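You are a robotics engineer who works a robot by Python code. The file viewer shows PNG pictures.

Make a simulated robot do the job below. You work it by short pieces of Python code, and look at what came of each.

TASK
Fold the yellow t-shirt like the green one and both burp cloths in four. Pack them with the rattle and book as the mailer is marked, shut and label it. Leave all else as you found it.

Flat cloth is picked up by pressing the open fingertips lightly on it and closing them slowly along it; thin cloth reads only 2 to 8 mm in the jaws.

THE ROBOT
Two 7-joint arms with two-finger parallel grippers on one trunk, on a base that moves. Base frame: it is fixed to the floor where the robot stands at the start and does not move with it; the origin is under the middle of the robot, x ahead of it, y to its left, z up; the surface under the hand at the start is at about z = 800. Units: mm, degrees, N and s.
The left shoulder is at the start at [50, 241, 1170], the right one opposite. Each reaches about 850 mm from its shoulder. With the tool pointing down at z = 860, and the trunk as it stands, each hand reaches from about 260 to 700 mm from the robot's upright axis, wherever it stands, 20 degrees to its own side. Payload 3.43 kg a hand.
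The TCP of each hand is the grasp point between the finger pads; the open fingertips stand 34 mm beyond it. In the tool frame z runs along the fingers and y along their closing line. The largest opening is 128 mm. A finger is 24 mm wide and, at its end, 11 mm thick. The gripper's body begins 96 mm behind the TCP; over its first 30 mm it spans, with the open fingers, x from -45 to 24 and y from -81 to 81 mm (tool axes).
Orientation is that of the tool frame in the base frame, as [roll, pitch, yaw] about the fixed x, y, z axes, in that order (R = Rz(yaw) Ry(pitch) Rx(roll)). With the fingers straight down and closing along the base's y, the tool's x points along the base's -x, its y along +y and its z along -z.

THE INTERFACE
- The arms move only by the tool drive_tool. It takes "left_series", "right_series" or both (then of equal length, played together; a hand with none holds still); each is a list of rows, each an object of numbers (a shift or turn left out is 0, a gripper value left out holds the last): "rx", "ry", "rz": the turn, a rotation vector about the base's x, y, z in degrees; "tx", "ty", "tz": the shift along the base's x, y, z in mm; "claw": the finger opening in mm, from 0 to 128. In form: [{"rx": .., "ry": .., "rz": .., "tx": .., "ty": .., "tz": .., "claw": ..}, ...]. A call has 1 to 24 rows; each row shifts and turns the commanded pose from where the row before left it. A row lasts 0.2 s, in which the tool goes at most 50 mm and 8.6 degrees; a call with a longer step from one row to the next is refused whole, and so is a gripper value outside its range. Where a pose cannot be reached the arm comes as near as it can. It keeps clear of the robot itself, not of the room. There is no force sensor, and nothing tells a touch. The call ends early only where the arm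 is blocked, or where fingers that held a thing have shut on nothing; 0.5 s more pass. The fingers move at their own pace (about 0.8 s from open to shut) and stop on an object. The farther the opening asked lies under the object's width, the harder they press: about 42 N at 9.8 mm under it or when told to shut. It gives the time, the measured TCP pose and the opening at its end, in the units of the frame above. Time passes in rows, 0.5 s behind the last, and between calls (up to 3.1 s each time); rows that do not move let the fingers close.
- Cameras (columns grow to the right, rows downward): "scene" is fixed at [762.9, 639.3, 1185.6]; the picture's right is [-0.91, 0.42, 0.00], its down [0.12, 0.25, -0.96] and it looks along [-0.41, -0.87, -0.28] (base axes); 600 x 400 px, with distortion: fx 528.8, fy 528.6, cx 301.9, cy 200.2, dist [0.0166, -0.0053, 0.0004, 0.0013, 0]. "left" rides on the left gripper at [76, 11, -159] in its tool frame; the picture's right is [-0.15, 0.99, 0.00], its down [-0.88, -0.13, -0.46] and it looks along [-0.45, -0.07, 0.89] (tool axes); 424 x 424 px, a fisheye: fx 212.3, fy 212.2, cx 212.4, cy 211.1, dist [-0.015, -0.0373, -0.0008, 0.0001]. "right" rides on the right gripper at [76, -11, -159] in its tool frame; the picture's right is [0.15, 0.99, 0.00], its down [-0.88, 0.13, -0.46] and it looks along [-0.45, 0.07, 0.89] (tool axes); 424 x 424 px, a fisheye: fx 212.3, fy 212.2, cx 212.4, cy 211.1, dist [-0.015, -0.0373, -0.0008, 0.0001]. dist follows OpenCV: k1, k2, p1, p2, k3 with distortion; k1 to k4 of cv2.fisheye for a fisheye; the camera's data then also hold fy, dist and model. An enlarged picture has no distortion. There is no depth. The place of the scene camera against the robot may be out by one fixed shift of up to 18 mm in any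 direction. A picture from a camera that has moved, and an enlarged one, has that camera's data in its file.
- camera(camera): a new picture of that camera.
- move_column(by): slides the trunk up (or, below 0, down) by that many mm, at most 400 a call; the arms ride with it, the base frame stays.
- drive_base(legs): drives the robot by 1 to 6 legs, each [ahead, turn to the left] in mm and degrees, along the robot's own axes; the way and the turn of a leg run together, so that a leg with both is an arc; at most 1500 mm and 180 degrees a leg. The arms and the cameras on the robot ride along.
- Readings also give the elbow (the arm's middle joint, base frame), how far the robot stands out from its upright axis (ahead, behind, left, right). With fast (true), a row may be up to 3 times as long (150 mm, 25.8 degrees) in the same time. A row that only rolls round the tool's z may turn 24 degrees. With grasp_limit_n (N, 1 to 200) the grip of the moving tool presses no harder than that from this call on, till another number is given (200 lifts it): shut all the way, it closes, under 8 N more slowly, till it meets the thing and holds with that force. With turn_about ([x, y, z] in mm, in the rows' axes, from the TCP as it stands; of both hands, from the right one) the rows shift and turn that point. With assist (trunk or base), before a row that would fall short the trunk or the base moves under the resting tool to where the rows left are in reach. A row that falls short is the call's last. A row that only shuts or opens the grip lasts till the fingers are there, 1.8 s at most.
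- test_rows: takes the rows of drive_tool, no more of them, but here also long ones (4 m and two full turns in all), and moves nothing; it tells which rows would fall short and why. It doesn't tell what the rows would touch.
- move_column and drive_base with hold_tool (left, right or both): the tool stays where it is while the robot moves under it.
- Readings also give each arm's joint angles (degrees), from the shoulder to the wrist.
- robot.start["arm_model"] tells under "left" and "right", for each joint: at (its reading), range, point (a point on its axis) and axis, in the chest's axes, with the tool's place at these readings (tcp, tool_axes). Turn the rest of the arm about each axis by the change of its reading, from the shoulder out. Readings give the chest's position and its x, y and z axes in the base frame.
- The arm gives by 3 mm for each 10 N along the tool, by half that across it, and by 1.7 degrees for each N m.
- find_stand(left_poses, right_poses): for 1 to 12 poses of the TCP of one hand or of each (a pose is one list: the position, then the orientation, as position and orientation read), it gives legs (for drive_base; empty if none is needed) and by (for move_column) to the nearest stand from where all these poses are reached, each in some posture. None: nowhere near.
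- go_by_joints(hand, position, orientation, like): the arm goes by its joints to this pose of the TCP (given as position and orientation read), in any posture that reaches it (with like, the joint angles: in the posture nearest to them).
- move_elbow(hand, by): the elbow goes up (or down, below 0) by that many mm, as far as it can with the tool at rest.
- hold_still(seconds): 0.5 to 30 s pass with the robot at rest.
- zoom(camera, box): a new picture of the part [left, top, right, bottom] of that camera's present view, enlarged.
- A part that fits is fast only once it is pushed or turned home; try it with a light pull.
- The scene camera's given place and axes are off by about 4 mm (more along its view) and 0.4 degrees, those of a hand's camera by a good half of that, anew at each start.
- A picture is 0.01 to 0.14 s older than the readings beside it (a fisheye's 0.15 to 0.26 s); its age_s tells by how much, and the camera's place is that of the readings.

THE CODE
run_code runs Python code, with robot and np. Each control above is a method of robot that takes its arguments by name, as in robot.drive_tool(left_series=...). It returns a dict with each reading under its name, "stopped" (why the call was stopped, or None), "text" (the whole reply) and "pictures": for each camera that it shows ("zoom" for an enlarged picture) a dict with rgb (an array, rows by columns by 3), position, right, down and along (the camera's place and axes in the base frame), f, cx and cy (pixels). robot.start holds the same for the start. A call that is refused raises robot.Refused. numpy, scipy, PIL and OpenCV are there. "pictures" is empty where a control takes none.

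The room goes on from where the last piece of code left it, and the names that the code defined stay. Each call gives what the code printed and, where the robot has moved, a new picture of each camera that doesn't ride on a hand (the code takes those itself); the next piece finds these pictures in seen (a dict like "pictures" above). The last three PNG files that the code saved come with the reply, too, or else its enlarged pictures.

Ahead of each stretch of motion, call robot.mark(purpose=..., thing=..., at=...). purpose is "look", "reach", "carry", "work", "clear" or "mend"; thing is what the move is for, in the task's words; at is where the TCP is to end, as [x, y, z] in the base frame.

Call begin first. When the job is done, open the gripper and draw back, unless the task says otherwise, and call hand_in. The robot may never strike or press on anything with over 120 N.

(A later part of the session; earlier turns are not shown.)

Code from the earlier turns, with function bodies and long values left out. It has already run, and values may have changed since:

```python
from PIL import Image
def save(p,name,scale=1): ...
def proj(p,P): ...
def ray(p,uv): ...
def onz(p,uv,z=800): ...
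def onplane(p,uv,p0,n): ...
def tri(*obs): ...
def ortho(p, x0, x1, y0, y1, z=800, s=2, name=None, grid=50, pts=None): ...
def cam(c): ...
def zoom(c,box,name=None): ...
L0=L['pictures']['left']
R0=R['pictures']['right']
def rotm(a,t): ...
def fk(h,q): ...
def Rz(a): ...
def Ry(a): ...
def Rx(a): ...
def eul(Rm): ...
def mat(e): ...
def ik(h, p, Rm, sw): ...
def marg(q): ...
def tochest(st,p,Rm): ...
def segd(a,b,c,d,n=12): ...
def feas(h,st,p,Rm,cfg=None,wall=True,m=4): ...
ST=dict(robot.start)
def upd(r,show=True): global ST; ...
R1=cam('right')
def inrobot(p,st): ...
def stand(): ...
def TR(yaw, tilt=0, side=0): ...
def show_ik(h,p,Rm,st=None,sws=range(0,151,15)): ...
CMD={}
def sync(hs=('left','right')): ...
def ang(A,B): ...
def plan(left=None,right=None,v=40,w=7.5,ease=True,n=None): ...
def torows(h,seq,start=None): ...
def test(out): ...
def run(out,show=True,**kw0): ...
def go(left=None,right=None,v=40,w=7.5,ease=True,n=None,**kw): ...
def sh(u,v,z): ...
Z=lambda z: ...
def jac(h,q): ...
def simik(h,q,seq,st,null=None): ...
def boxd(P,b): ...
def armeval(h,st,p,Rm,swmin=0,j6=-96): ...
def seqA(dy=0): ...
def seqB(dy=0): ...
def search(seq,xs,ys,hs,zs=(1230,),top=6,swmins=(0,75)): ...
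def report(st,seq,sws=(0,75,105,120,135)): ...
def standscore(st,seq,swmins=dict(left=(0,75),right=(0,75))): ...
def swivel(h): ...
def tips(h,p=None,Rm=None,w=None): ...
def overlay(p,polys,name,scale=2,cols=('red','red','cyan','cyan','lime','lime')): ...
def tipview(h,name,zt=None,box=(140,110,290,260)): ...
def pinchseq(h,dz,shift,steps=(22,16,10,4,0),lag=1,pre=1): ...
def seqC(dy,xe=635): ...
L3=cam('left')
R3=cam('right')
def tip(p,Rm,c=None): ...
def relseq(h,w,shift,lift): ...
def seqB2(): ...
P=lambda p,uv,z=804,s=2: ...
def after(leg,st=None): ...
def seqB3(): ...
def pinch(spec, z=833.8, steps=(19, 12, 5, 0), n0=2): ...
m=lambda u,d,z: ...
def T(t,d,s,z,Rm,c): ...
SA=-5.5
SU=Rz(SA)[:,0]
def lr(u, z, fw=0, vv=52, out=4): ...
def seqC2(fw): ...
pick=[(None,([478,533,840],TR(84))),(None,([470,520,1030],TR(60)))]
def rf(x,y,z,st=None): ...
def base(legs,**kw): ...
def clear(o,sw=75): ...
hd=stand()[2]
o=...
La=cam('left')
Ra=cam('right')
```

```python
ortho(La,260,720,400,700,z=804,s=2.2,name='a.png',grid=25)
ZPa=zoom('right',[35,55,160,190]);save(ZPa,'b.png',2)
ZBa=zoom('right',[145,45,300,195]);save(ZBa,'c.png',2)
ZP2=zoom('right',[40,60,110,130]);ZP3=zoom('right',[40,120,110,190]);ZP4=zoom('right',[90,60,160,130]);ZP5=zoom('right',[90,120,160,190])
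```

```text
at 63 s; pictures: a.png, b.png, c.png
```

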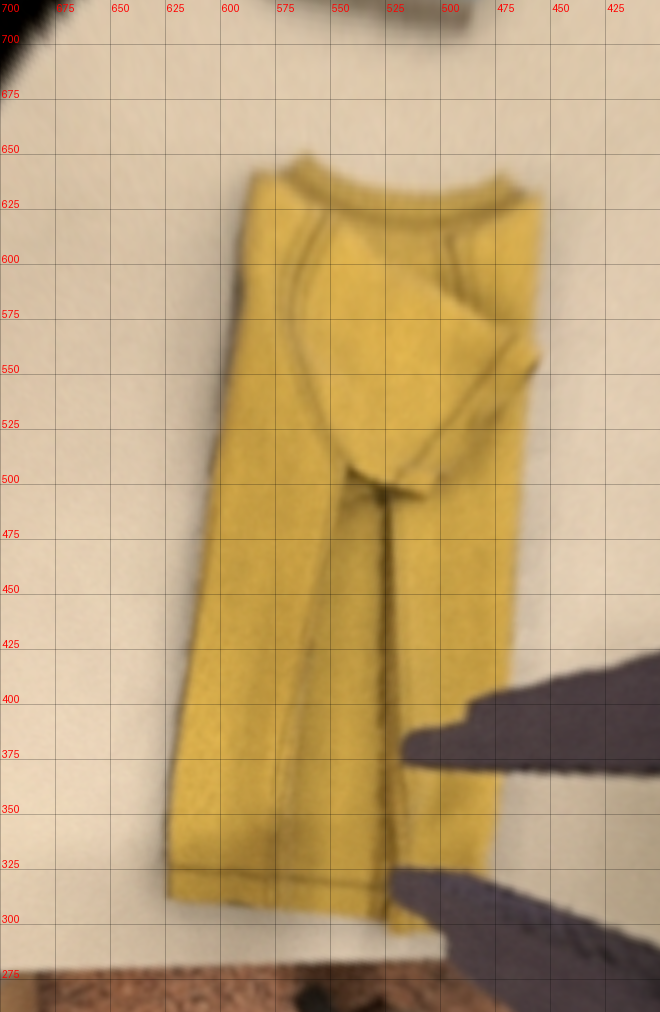

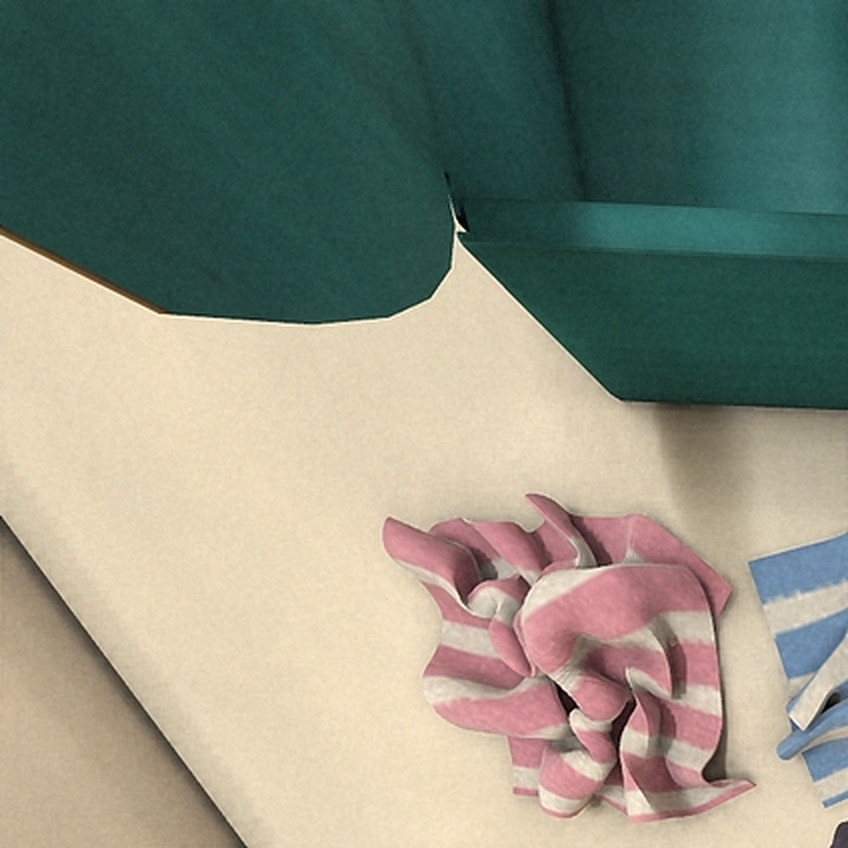

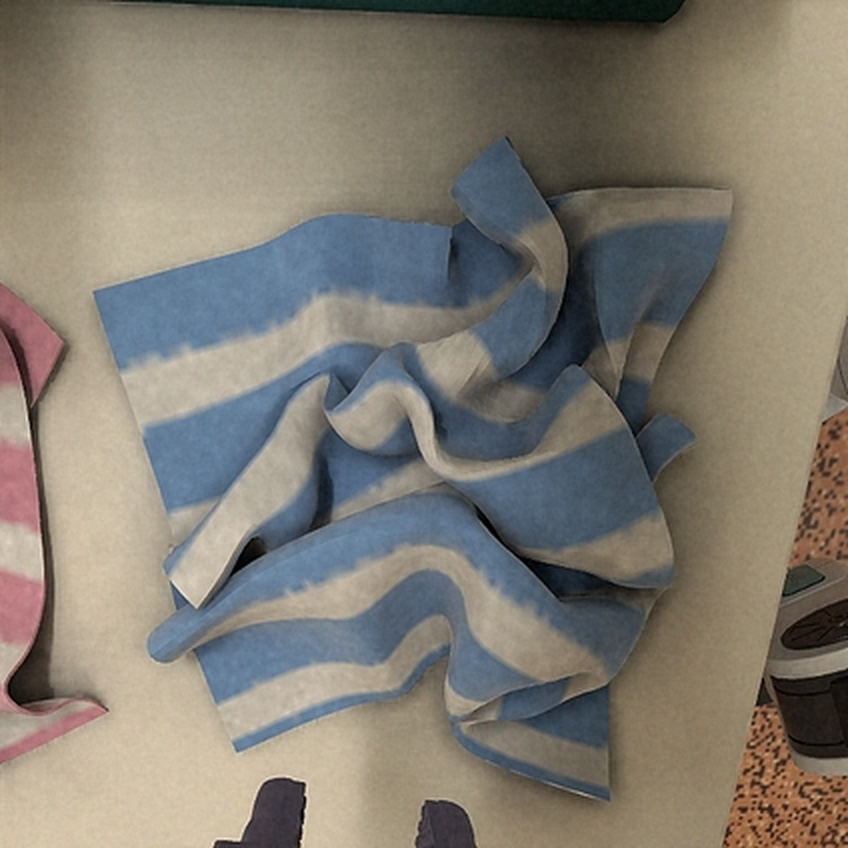

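```python
RL=TR(SA-90,4);RR=TR(SA+90,4)
robot.mark(purpose='reach',thing='yellow t-shirt',at=[321,497,838])
o=plan(left=[tip([340,590,860],RL,34),tip([333,599,822],RL,34)],right=[tip([350,460,870],RR,34),tip([321,496,824],RR,34)],v=38)
clear(o,78)
if test(o):
    run(o);zl=tipview('left','a.png',805);zr=tipview('right','b.png',807)
```

```text
left [13, 7, 6, 6, 9, 13, 15] frame
right [-13, -9, -1, 10, 29, 50, 55] lid
7 rows: every row is in reach
stopped: None t 64.4
L [332.7, 600.4, 855.5] [-180.0, 3.9, 84.5] w 32.3 E [68.0, 743.0, 1150.0] q [71, 42, -91, 100, 77, -78, -67]
R [319.9, 493.6, 857.7] [-179.9, 3.8, -95.3] w 32.3 E [440.0, 204.0, 1081.0] q [61, 0, -85, 89, 59, -91, 32]
base [46.3, 227.1, 31.0] chest [50.0, 226.9, 1228.7] out [520.0, 280.0, 490.0, 290.0]
left meas-cmd [-0.5 -1.  -0.4] 0.1
right meas-cmd [-0.9 -0.  -0.2] 0.3
at 64 s; pictures: scene, a.png, b.png
```

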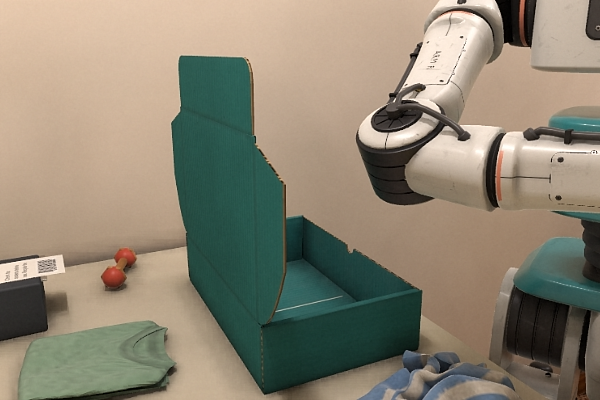

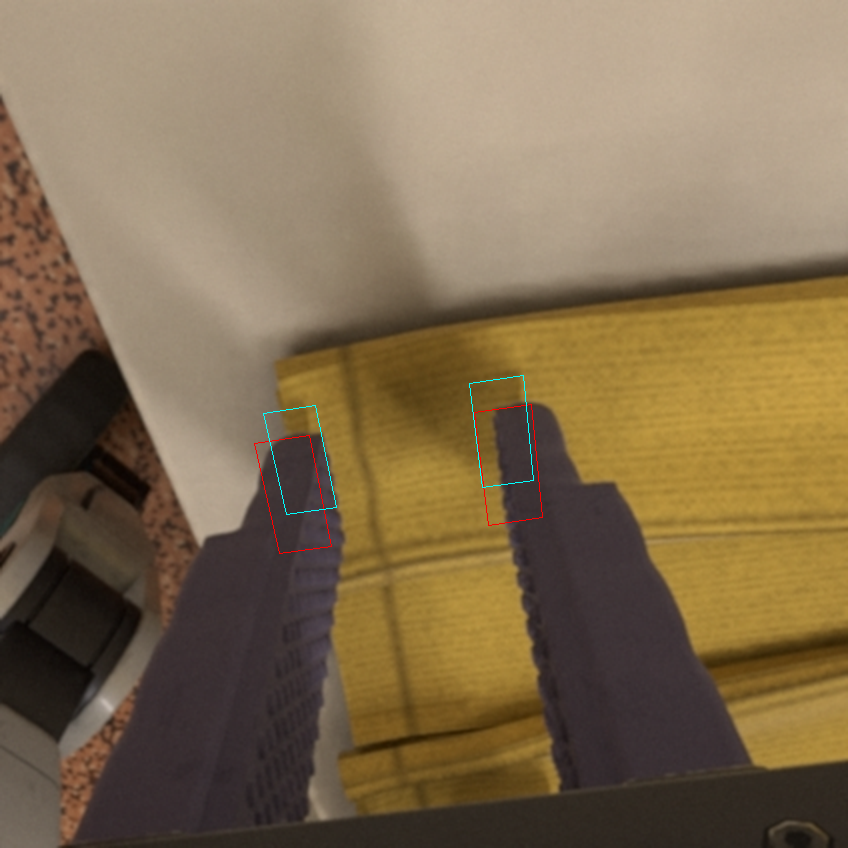

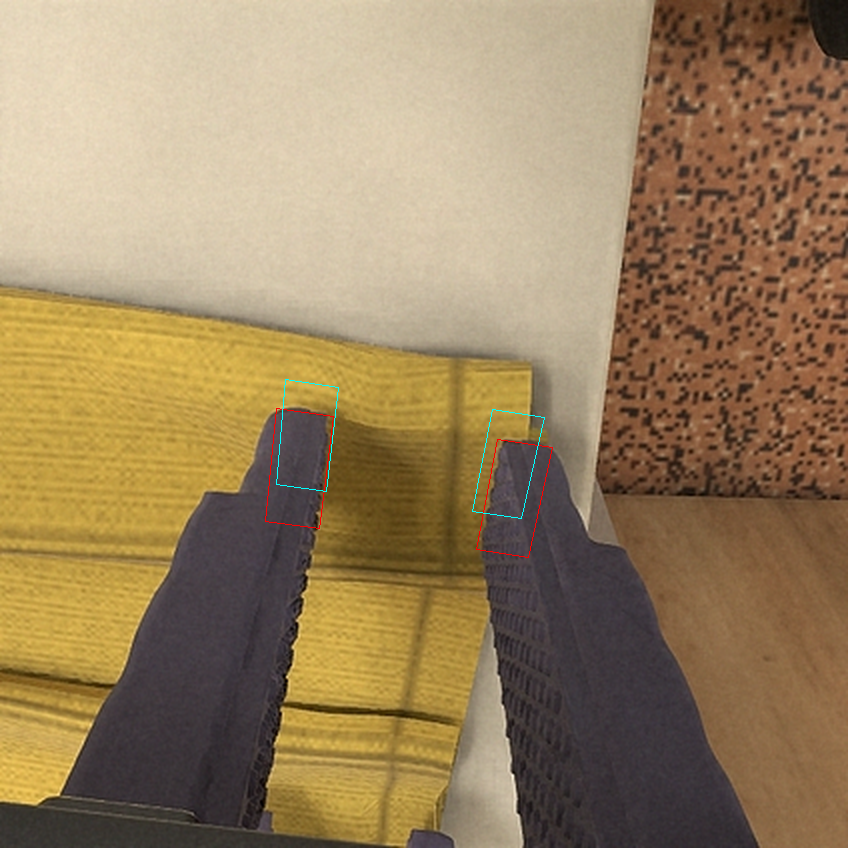

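```python
def livepose(h,p=None):
    p=p or cam(h);s=1 if h=='left' else -1
    C0=(L0 if h=='left' else R0);Rt0=mat(robot.start[h+'_orientation']);t0=np.array(robot.start[h+'_position'])
    A=lambda c:np.stack([c['right'],c['down'],c['along']],1)
    Rm=A(p)@A(C0).T@Rt0
    U,_,Vt=np.linalg.svd(Rm);Rm=U@Vt
    return np.array(p['position'])-Rm@(Rt0.T@(np.array(C0['position'])-t0)),Rm
for h in('left','right'):
    p,Rm=livepose(h);print(h,p.round(1),eul(Rm).round(1),ST[h+'_position'],ST[h+'_orientation'])
print(zl['position'],zl['age_s'])
zl=tipview('left','a.png',805)
```

```text
left [334.9 600.  855.6] [179.9   4.   84.4] [332.7, 600.4, 855.5] [-180.0, 3.9, 84.5]
right [319.7 493.8 857.6] [180.    3.7 -95.3] [319.9, 493.6, 857.7] [-179.9, 3.8, -95.3]
[ 353.7  685.  1009.3] 0.188
at 64 s; pictures: a.png
```

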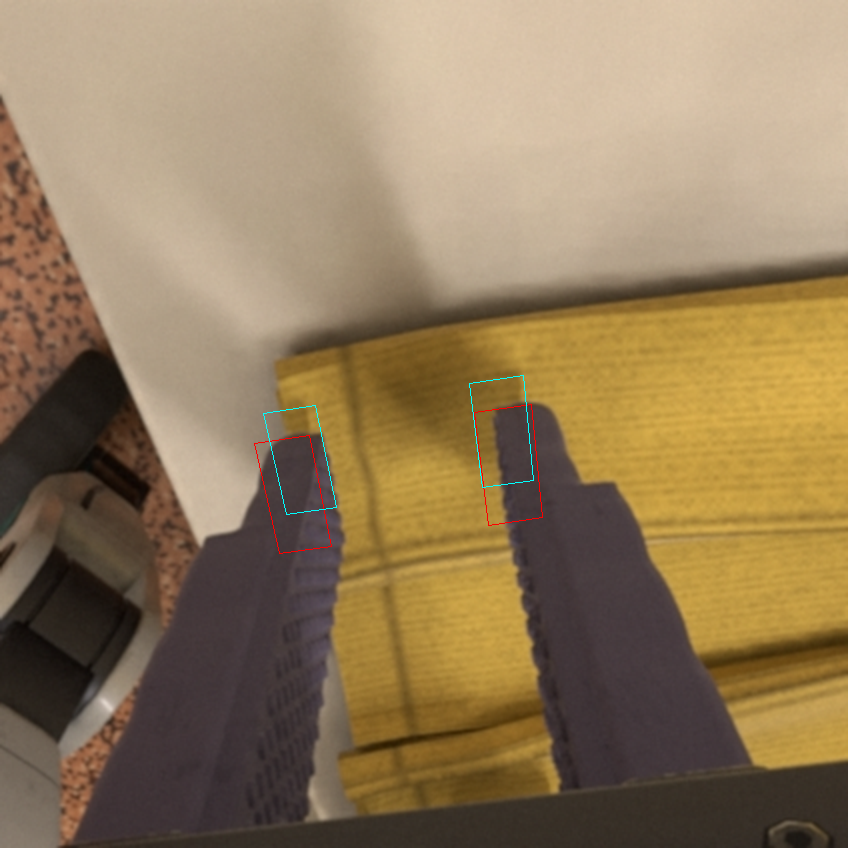

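```python
def tipview(h,name,zt=None,box=(140,110,290,260)):
    p,Rm=livepose(h);z=zoom(h,list(box));T_=tips(h,p,Rm);polys=list(T_)
    if zt is not None: polys+=[[np.array([q[0],q[1],zt]) for q in t] for t in T_]
    overlay(z,polys,name);return z
robot.mark(purpose='work',thing='yellow t-shirt',at=[590,480,860])
r=pinch({'left':([0,-2,0],11*SU),'right':([0,1,0],11*SU)},z={'left':836.3,'right':837.5},steps=(25,18,11,5,0))
zl=tipview('left','a.png');zr=tipview('right','b.png')
```

```text
stopped: None t 71.9
L [344.2, 597.1, 839.1] [-179.8, 4.0, 84.6] w 4.5 E [81.0, 736.0, 1142.0] q [70, 39, -92, 96, 77, -77, -68]
R [330.2, 492.5, 838.9] [179.9, 4.1, -95.6] w 2.2 E [442.0, 197.0, 1077.0] q [61, 1, -86, 87, 58, -88, 31]
base [46.3, 227.1, 31.0] chest [49.5, 226.6, 1228.0] out [530.0, 280.0, 480.0, 290.0]
left meas-cmd [ 0.  -1.2  2.8] 0.2
right meas-cmd [-1.5 -1.1  1.4] 0.2
at 72 s; pictures: scene, a.png, b.png
```

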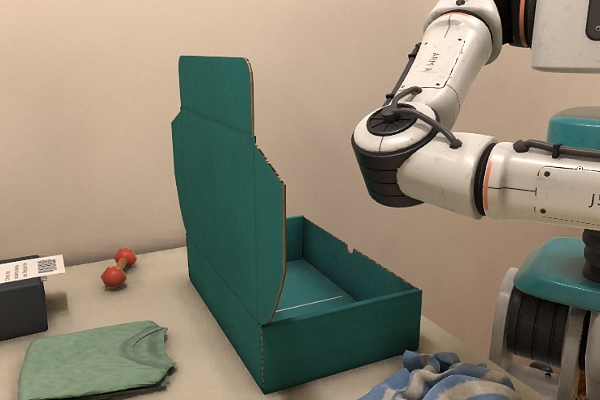

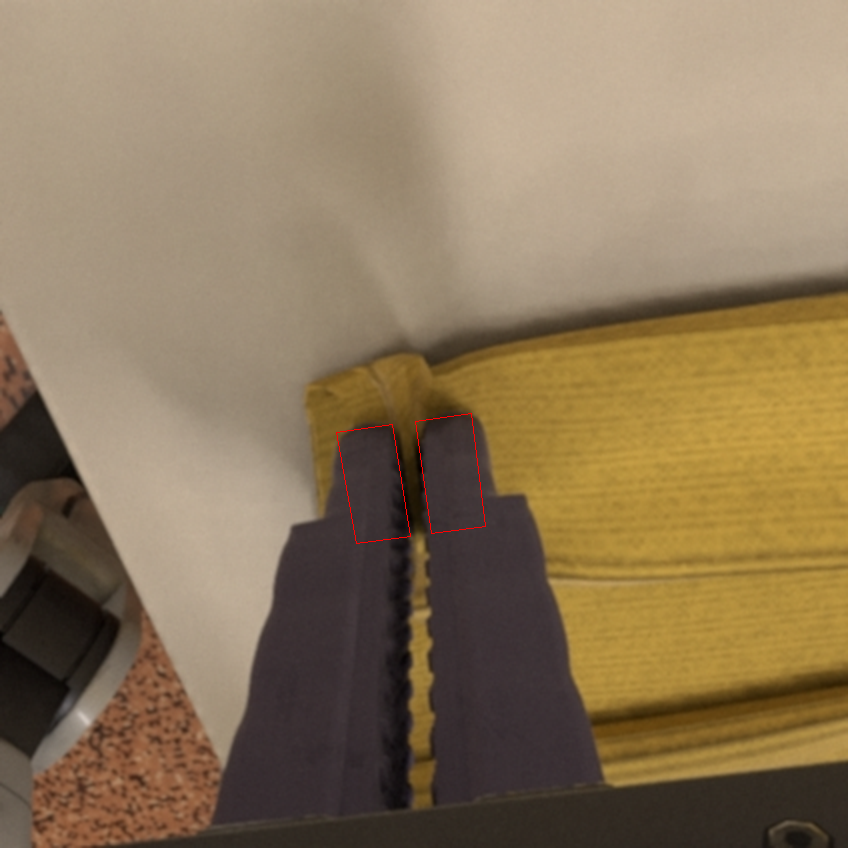

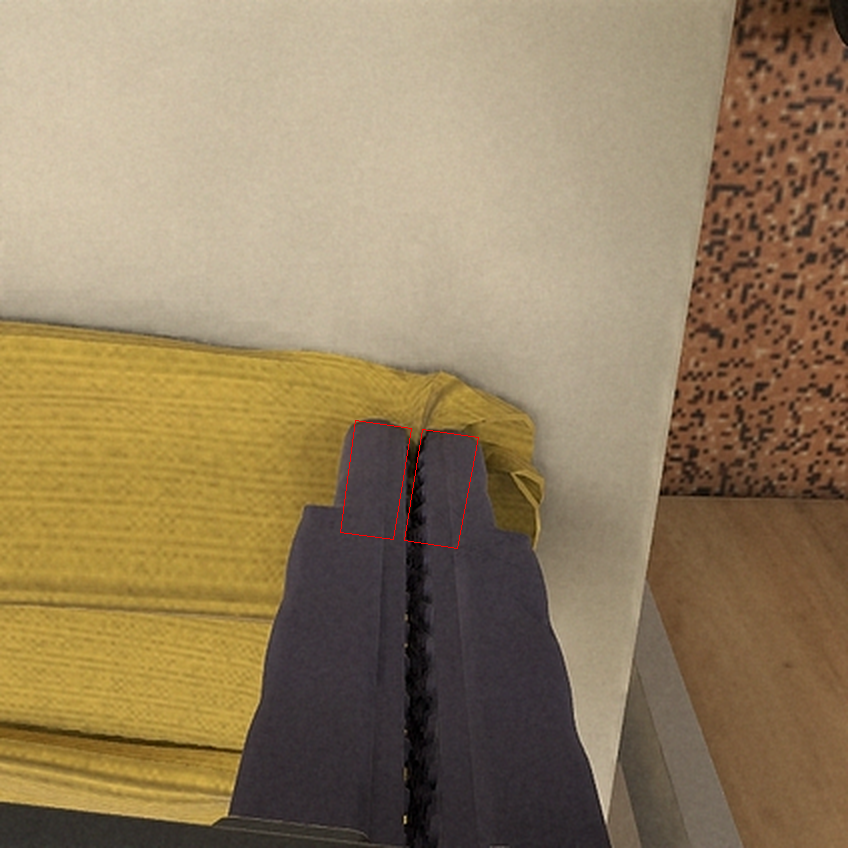

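```python
tl=np.array(ST['left_position'])+34*RL[:,2];tr=np.array(ST['right_position'])+34*RR[:,2]
def cpath(t,h,pts):
    return [tip(t*[1,1,0]+du*SU+Z(z),TR(SA-90,4,fw) if h=='left' else TR(SA+90,4,-fw)) for du,z,fw in pts]
pts=[(12,825,0),(46,860,0),(86,900,2),(126,920,7),(176,900,14),(221,860,20),(249,830,24)]
o=plan(left=cpath(tl,'left',pts),right=cpath(tr,'right',pts),v=30)
clear(o,82);test(o)
k=6;print([ (p+34*R_[:,2]).round() for p,R_,c in o['left'][:k]])
```

```text
left [10, 10, 16, 21, 27, 33, 40, 48, 58, 68, 81, 88] frame
right [55, 47, 36, 28, 21, 18, 15, 14, 15, 17, 21, 24] lid
12 rows: every row is in reach
[array([350., 595., 816.]), array([367., 592., 839.]), array([389., 590., 859.]), array([409., 588., 881.]), array([431., 586., 901.]), array([458., 584., 918.])]
at 72 s; pictures: scene
```

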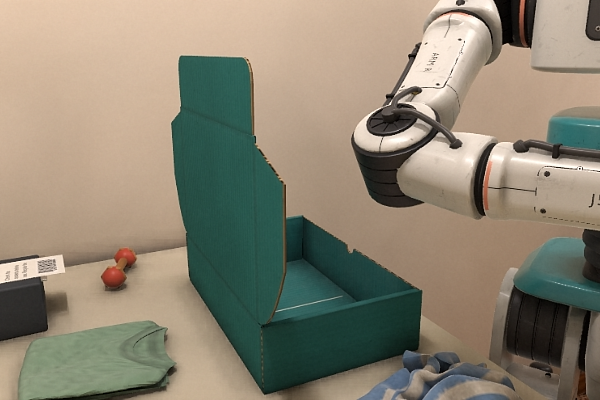

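```python
oC=o
r=run({h:oC[h][:6] for h in oC})
La=cam('left');Ra=cam('right');save(La,'a.png',2);save(Ra,'b.png',2)
```

```text
stopped: None t 73.7
L [454.5, 585.5, 951.7] [174.3, 3.8, 84.3] w 4.5 E [151.0, 708.0, 1188.0] q [82, 26, -85, 82, 85, -83, -71]
R [440.0, 481.2, 952.2] [-174.3, 3.9, -95.6] w 2.2 E [485.0, 178.0, 1143.0] q [74, 8, -77, 88, 66, -98, 22]
base [46.3, 227.2, 31.0] chest [49.9, 227.1, 1226.6] out [600.0, 280.0, 420.0, 320.0]
left meas-cmd [-0.5 -0.9  0.4] 0.3
right meas-cmd [-1.  -0.6  0.9] 0.2
at 74 s; pictures: scene, a.png, b.png
```

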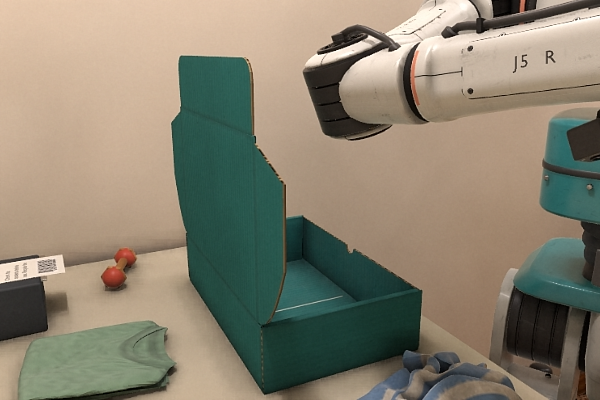

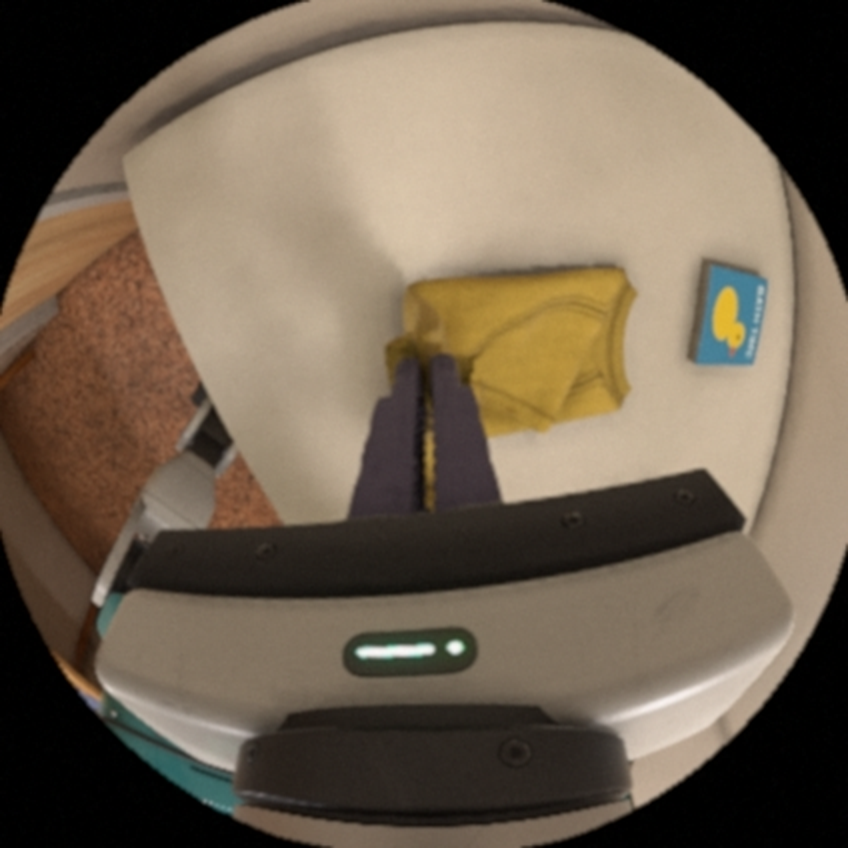

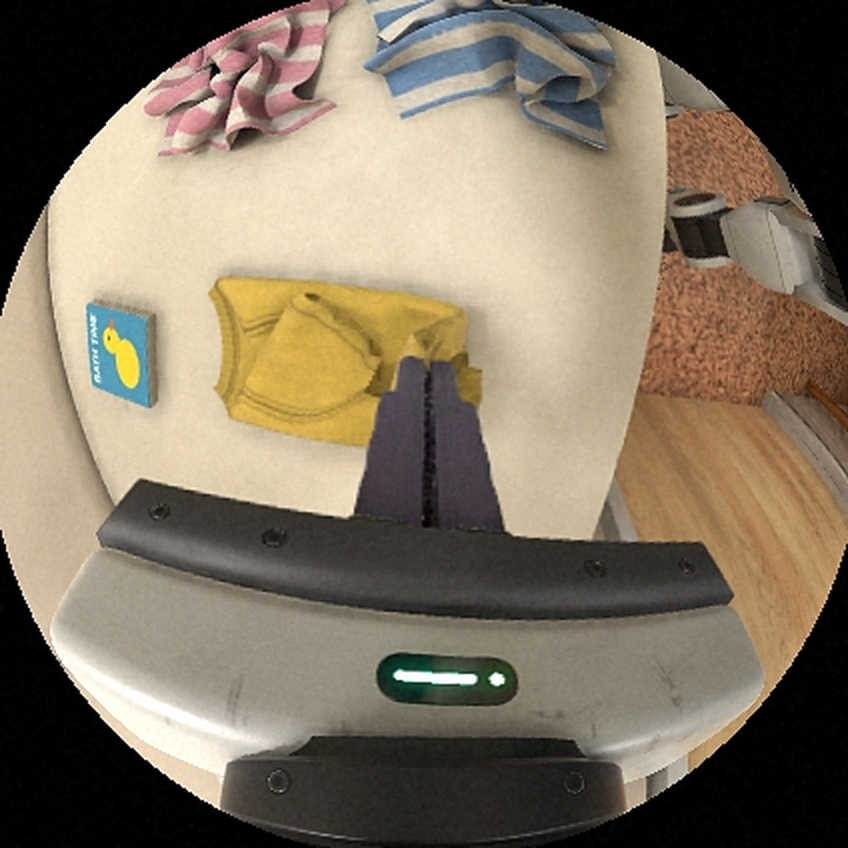

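```python
BK=[(La,Ra)]
zbL=zoom('left',[330,115,400,195]);zbR=zoom('right',[25,135,95,215])
r=run({h:oC[h][6:] for h in oC})
Lb=cam('left');Rb=cam('right')
ortho(Rb,400,720,400,660,z=808,s=2.6,name='a.png',grid=25);ortho(Lb,400,720,400,660,z=808,s=2.6,name='b.png',grid=25)
zr=zoom('right',[130,110,310,260]);save(zr,'c.png',2)
```

```text
stopped: None t 75.5
L [577.8, 573.5, 861.8] [156.1, 4.1, 84.2] w 4.5 E [193.0, 650.0, 1129.0] q [71, 13, -84, 57, 74, -57, -82]
R [563.3, 469.9, 861.2] [-156.0, 4.2, -95.2] w 2.2 E [483.0, 166.0, 1123.0] q [70, 10, -89, 75, 47, -84, 16]
base [46.3, 227.2, 31.0] chest [50.0, 226.9, 1228.5] out [670.0, 280.0, 360.0, 330.0]
left meas-cmd [-0.5 -0.9  0.8] 0.3
right meas-cmd [-1.  -0.3  0.2] 0.4
at 76 s; pictures: scene, a.png, b.png, c.png
```

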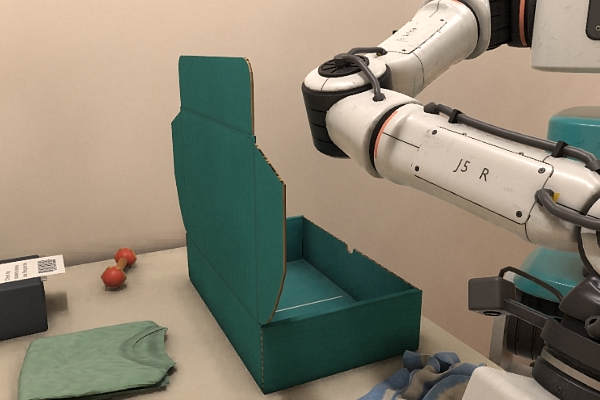

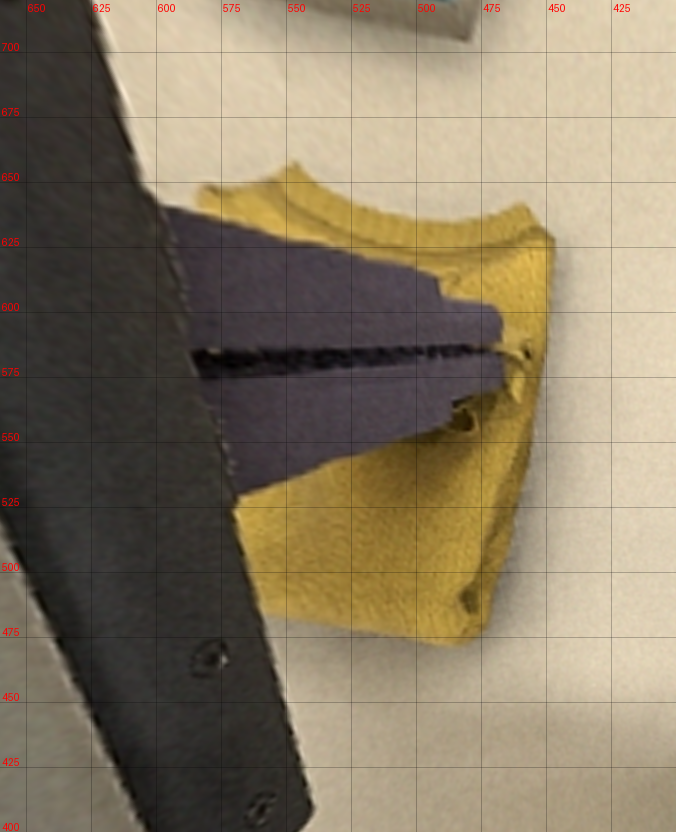

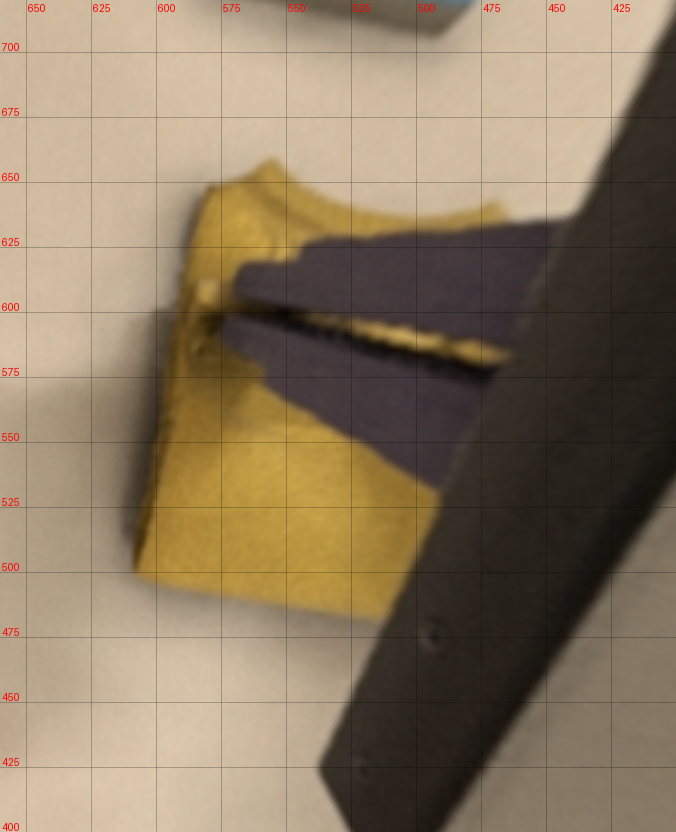

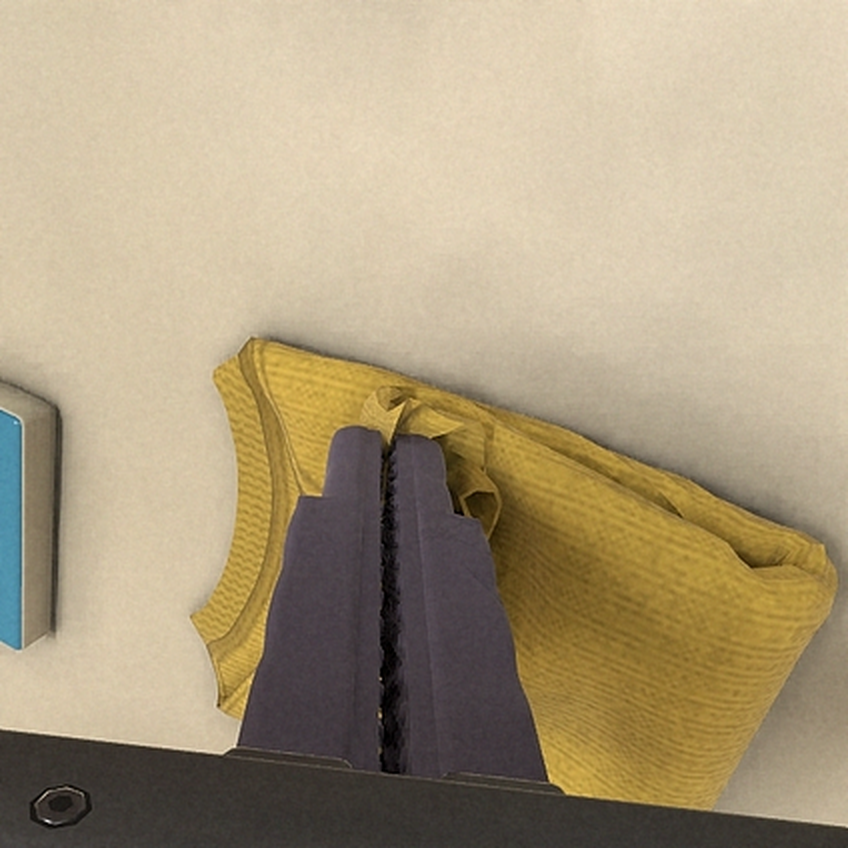

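```python
robot.mark(purpose='clear',thing='yellow t-shirt',at=[620,465,900])
Rl=CMD['left'][1];Rr=CMD['right'][1]
tl=CMD['left'][0]+34*Rl[:,2];tr=CMD['right'][0]+34*Rr[:,2];dU=Rz(-9)[:,0]
o={'left':[T(tl,dU,0,831,Rl,44),T(tl,dU,-2,833,Rl,44),T(tl,dU,-6,836,Rl,44),T(tl,dU,-10,837,Rl,44)],
   'right':[T(tr,dU,0,831,Rr,44),T(tr,dU,-2,833,Rr,44),T(tr,dU,-6,836,Rr,44),T(tr,dU,-10,837,Rr,44)]}
r=run(o)
zl=zoom('left',[150,120,290,260]);save(zl,'a.png',2)
zr=zoom('right',[140,120,280,260]);save(zr,'b.png',2)
```

```text
stopped: None t 78.0
L [567.5, 574.6, 868.2] [156.2, 4.1, 84.7] w 44.5 E [184.0, 661.0, 1131.0] q [71, 15, -84, 62, 73, -58, -78]
R [553.4, 470.9, 868.2] [-156.1, 4.2, -95.6] w 44.5 E [483.0, 168.0, 1124.0] q [70, 10, -89, 76, 47, -86, 18]
base [46.3, 227.2, 31.0] chest [50.0, 226.9, 1228.5] out [660.0, 280.0, 370.0, 330.0]
left meas-cmd [-0.9 -1.3  0.2] 0.3
right meas-cmd [-1.  -0.8  0.2] 0.2
at 79 s; pictures: scene, a.png, b.png
```

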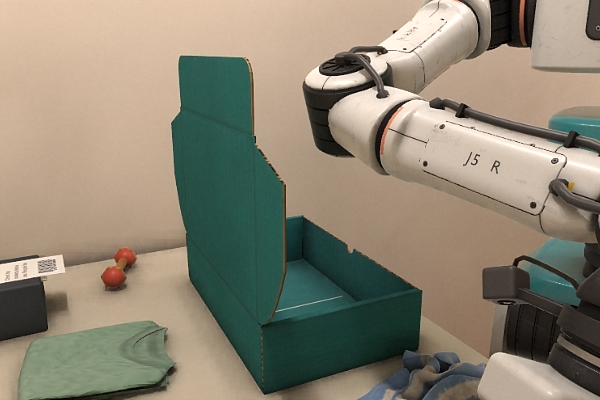

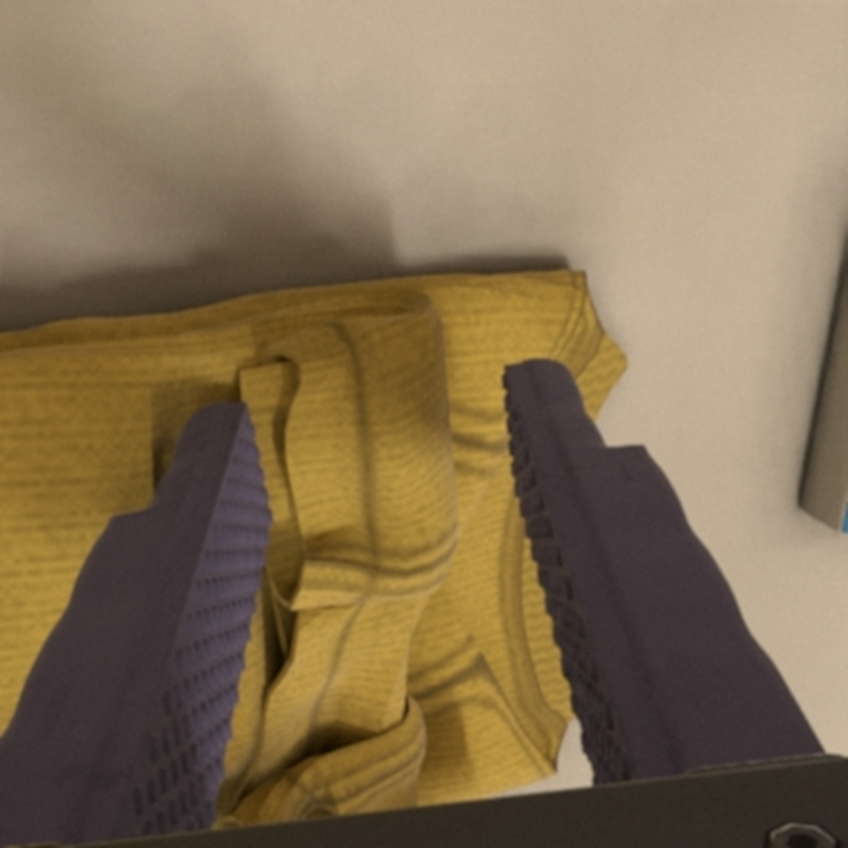

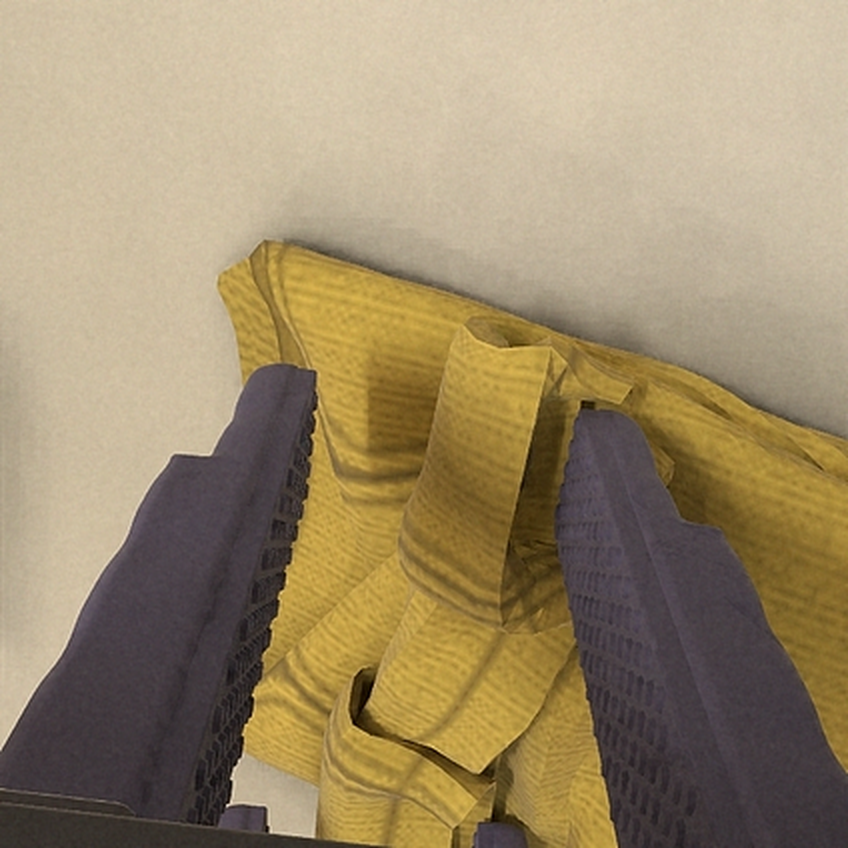

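```python
h2=lambda u,v:(u/2-.25,v/2-.25)
print('left flap corner',tri((zl,h2(297,608)),(zr,h2(492,810))))
print('left flap corner b',tri((zl,h2(305,560)),(zr,h2(480,822))))
print('base hem',tri((zl,h2(295,650)),(zr,h2(497,765))))
print('neckL',tri((zl,h2(626,358)),(zr,h2(250,752))))
def pair(pa,pb,box,zs,name,s=3):
    ims=[np.vstack([ortho(p,*box,z=z,s=s) for p in(pa,pb)]) for z in zs]
    Image.fromarray(np.hstack(ims)).save(name)
Lb=cam('left');Rb=cam('right')
pair(zl,zr,(520,640,470,580),(815,825,835),'a.png',s=3.5)
```

```text
left flap corner (array([556. , 548.2, 839.3]), array([3.7, 3.7]))
left flap corner b (array([560.1, 555.4, 836.2]), array([4.2, 4.2]))
base hem (array([555. , 537.8, 837.2]), array([2.5, 2.5]))
neckL (array([630.1, 567.7, 828.8]), array([9.9, 9.9]))
at 82 s; pictures: a.png
```

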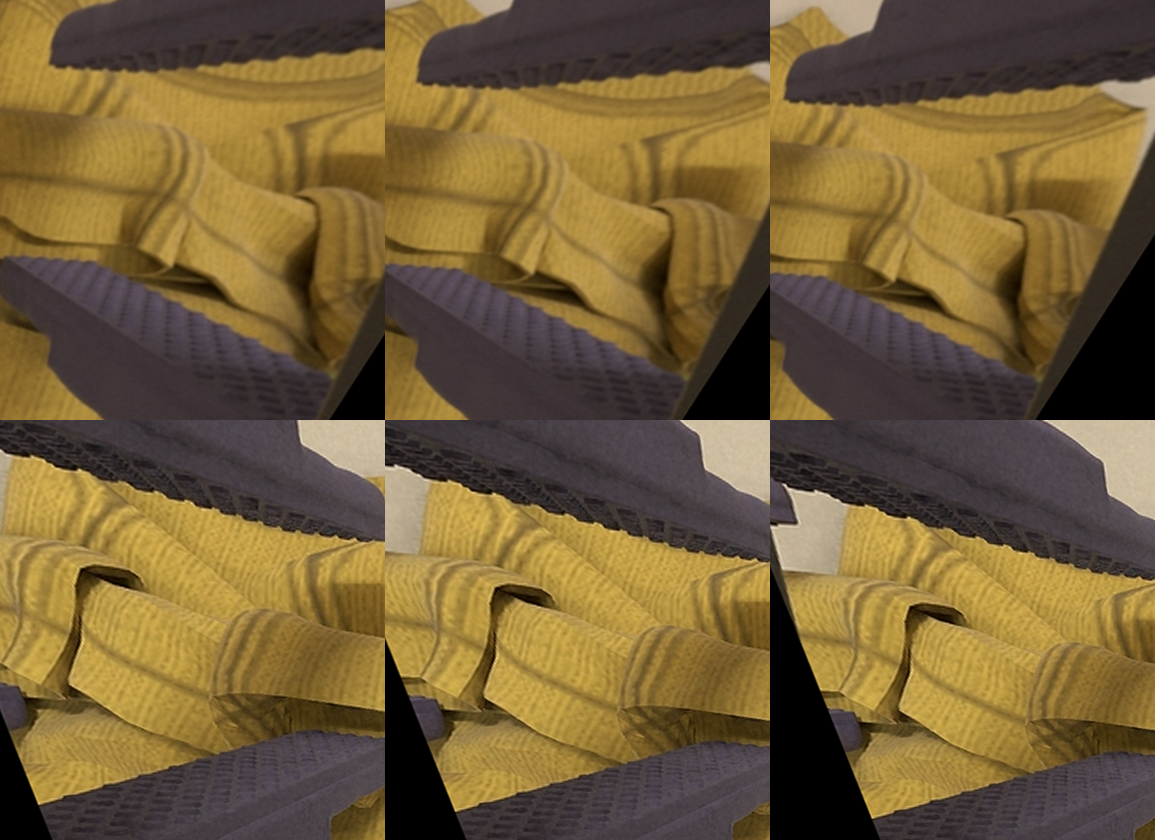

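```python
def sw_(t,h):
    f=(lambda fw:TR(SA-90,4,fw)) if h=='left' else (lambda fw:TR(SA+90,4,-fw))
    return [T(t,dU,2,837,f(24),44),T(t,dU,22,837,f(24),44),T(t,dU,42,835,f(25),44),T(t,dU,60,834,f(27),44),T(t,dU,70,845,f(29),44),T(t,dU,70,872,f(29),44),T(t,dU,60,892,f(26),44)]
o={'left':sw_(tl,'left'),'right':sw_(tr,'right')}
clear(o,78)
if test(o):
    r=run(o)
    Lb=cam('left');Rb=cam('right')
    ortho(Rb,430,750,400,660,z=812,s=2.6,name='a.png',grid=25);ortho(Lb,430,750,400,660,z=812,s=2.6,name='b.png',grid=25)
    zr=zoom('right',[150,110,350,290]);save(zr,'c.png',2)
```

```text
left [90, 112, 136, 156, 156, 144, 140] frame
right [24, 22, 21, 22, 20, 14, 10] lid
7 rows: every row is in reach
stopped: None t 87.1
L [635.3, 564.2, 922.7] [154.1, 3.9, 84.3] w 44.5 E [235.0, 605.0, 1163.0] q [77, 1, -81, 40, 79, -60, -89]
R [621.0, 460.2, 923.3] [-153.7, 4.0, -95.4] w 44.5 E [499.0, 156.0, 1158.0] q [76, 13, -87, 73, 51, -86, 9]
base [46.3, 227.2, 31.0] chest [50.0, 227.0, 1228.2] out [720.0, 280.0, 300.0, 360.0]
left meas-cmd [-1.2 -0.8  0.2] 0.3
right meas-cmd [-1.5 -0.7  0.8] 0.3
at 87 s; pictures: scene, a.png, b.png, c.png
```

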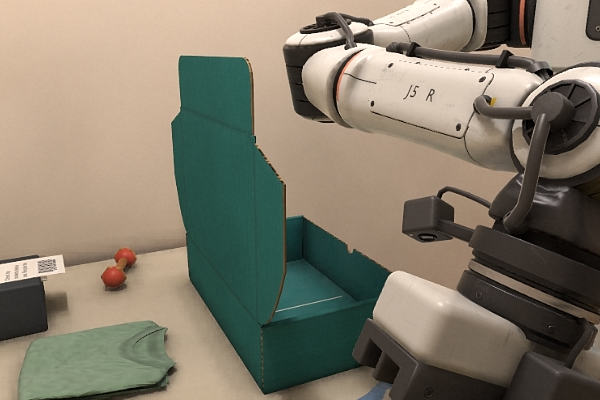

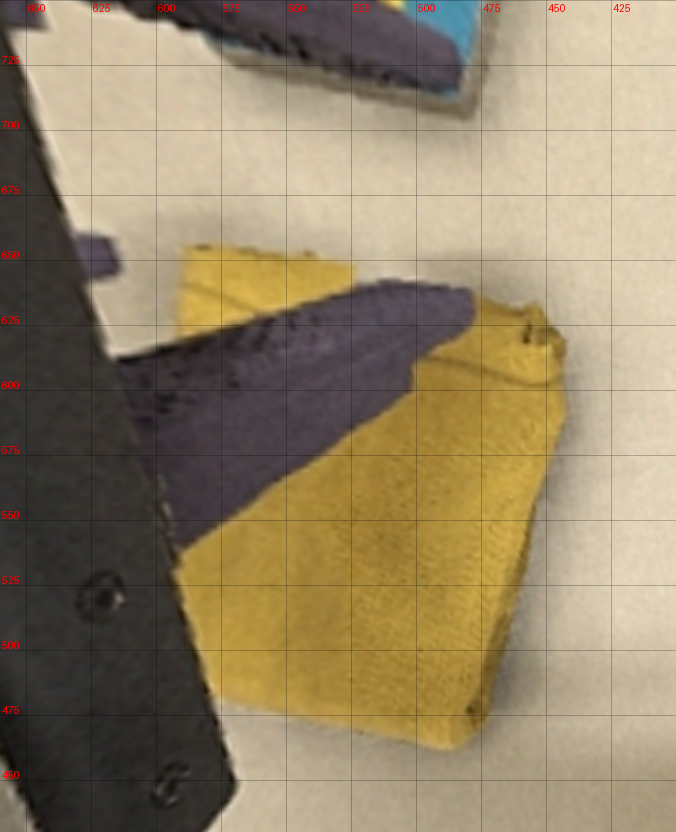

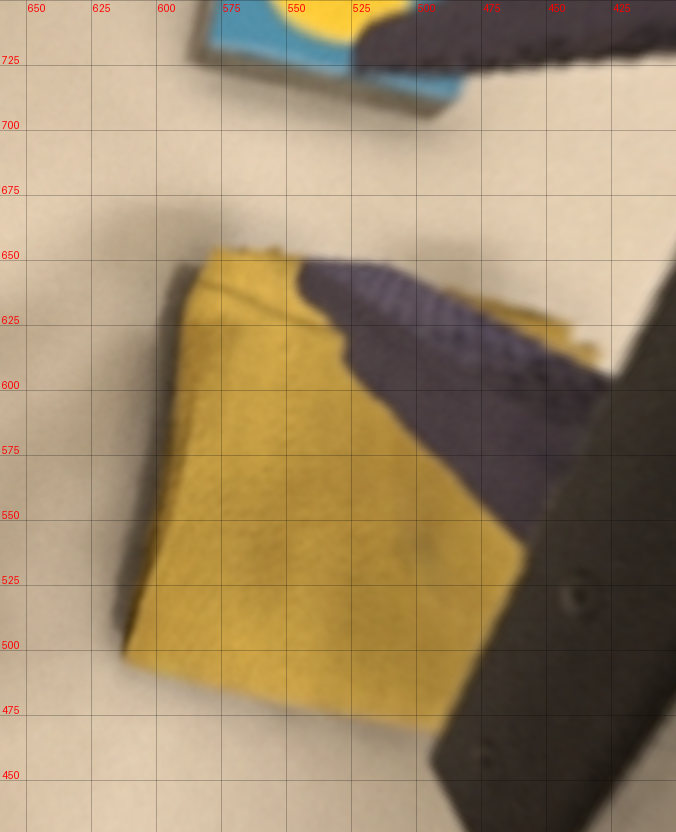

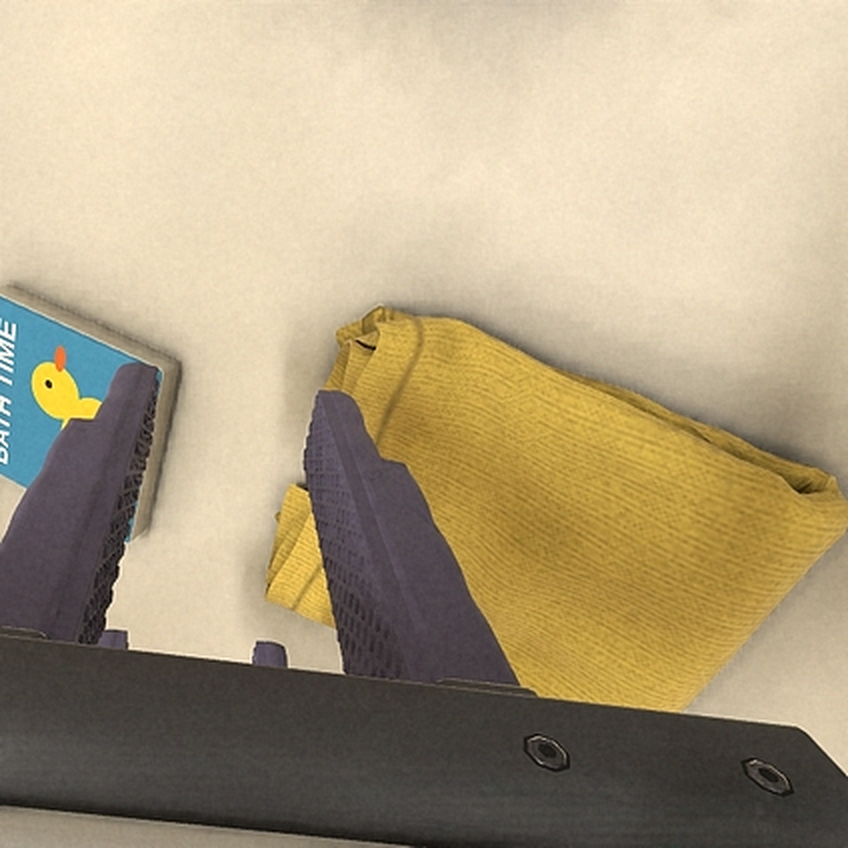

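```python
dU=Rz(-11.5)[:,0];dV=Rz(-11.5)[:,1]
FC=np.array([481,546,0.])
RP=TR(78.5,6,-10)
robot.mark(purpose='reach',thing='yellow t-shirt',at=[490,543,838])
o=plan(left=[([480,625,945],TR(-93,2,12),34),([345,680,935],TR(-85,0,0),34),([340,682,935],TR(-80,0,0),34)],
       right=[tip([560,465,895],TR(82,4,-20),38),tip([505,515,885],TR(80,6,-12),34),tip(FC+14*dU+Z(842),RP,34)],v=42)
clear(o,78);test(o)
show_ik('right',*tip(FC+14*dU+Z(806),RP)[:2],sws=[50,65,80])
```

```text
left [119, 87, 64, 45, 30, 14, 2, 5, 8, 10, 11] frame
right [9, 9, 9, 10, 11, 13, 19, 28, 40, 61, 66] lid
11 rows: every row is in reach
50 [ 57  -7 -65  58  37 -89   9] m 7.0 E [ 412.  226. 1067.]
65 [ 64  -4 -78  58  49 -84  14] m 10.0 E [ 432.  226. 1095.]
80 [ 71  -4 -91  58  62 -78  18] m 10.0 E [ 446.  230. 1126.]
at 87 s; pictures: scene
```

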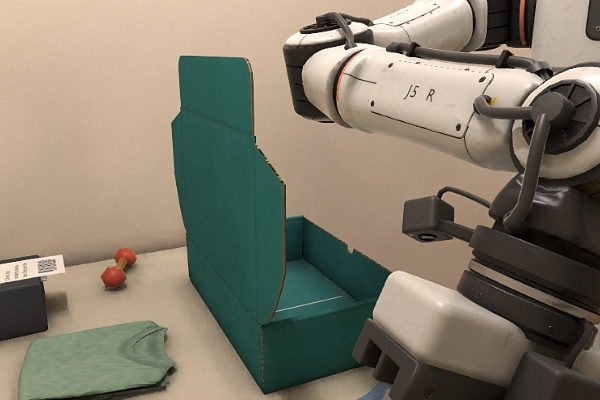

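```python
RP=TR(78.5,4,-10)
o=plan(left=[([480,600,935],TR(-93,0,14),34),([335,650,915],TR(-85,0,6),34),([325,652,915],TR(-80,0,5),34)],
       right=[tip([565,462,895],TR(82,4,-20),38),tip([512,505,885],TR(80,6,-12),34),tip(FC+14*dU+Z(842),RP,34)],v=42)
clear(o,80)
if test(o):
    run(o);zr=tipview('right','a.png',810,box=(120,90,320,290))
    Lb=cam('left');Rb=cam('right');ortho(Lb,430,720,400,660,z=812,s=2.6,name='b.png',grid=25);save(Lb,'c.png',2)
```

```text
left [117, 84, 61, 43, 27, 10, 5, 17, 22, 23, 23] frame
right [9, 9, 9, 9, 9, 11, 15, 23, 34, 63, 73] lid
11 rows: every row is in reach
stopped: None t 89.8
L [324.4, 651.5, 915.4] [175.0, 0.2, 99.9] w 35.5 E [27.0, 761.0, 1184.0] q [78, 51, -89, 108, 77, -80, -54]
R [487.5, 541.2, 875.8] [-170.0, 3.8, -101.2] w 33.3 E [443.0, 234.0, 1128.0] q [71, -5, -82, 58, 58, -86, 16]
base [46.3, 227.1, 31.0] chest [50.1, 226.9, 1228.1] out [580.0, 280.0, 530.0, 300.0]
left meas-cmd [-0.6 -0.5  0.4] 0.2
right meas-cmd [-1.  -0.9  0.4] 0.4
at 90 s; pictures: scene, a.png, b.png, c.png
```

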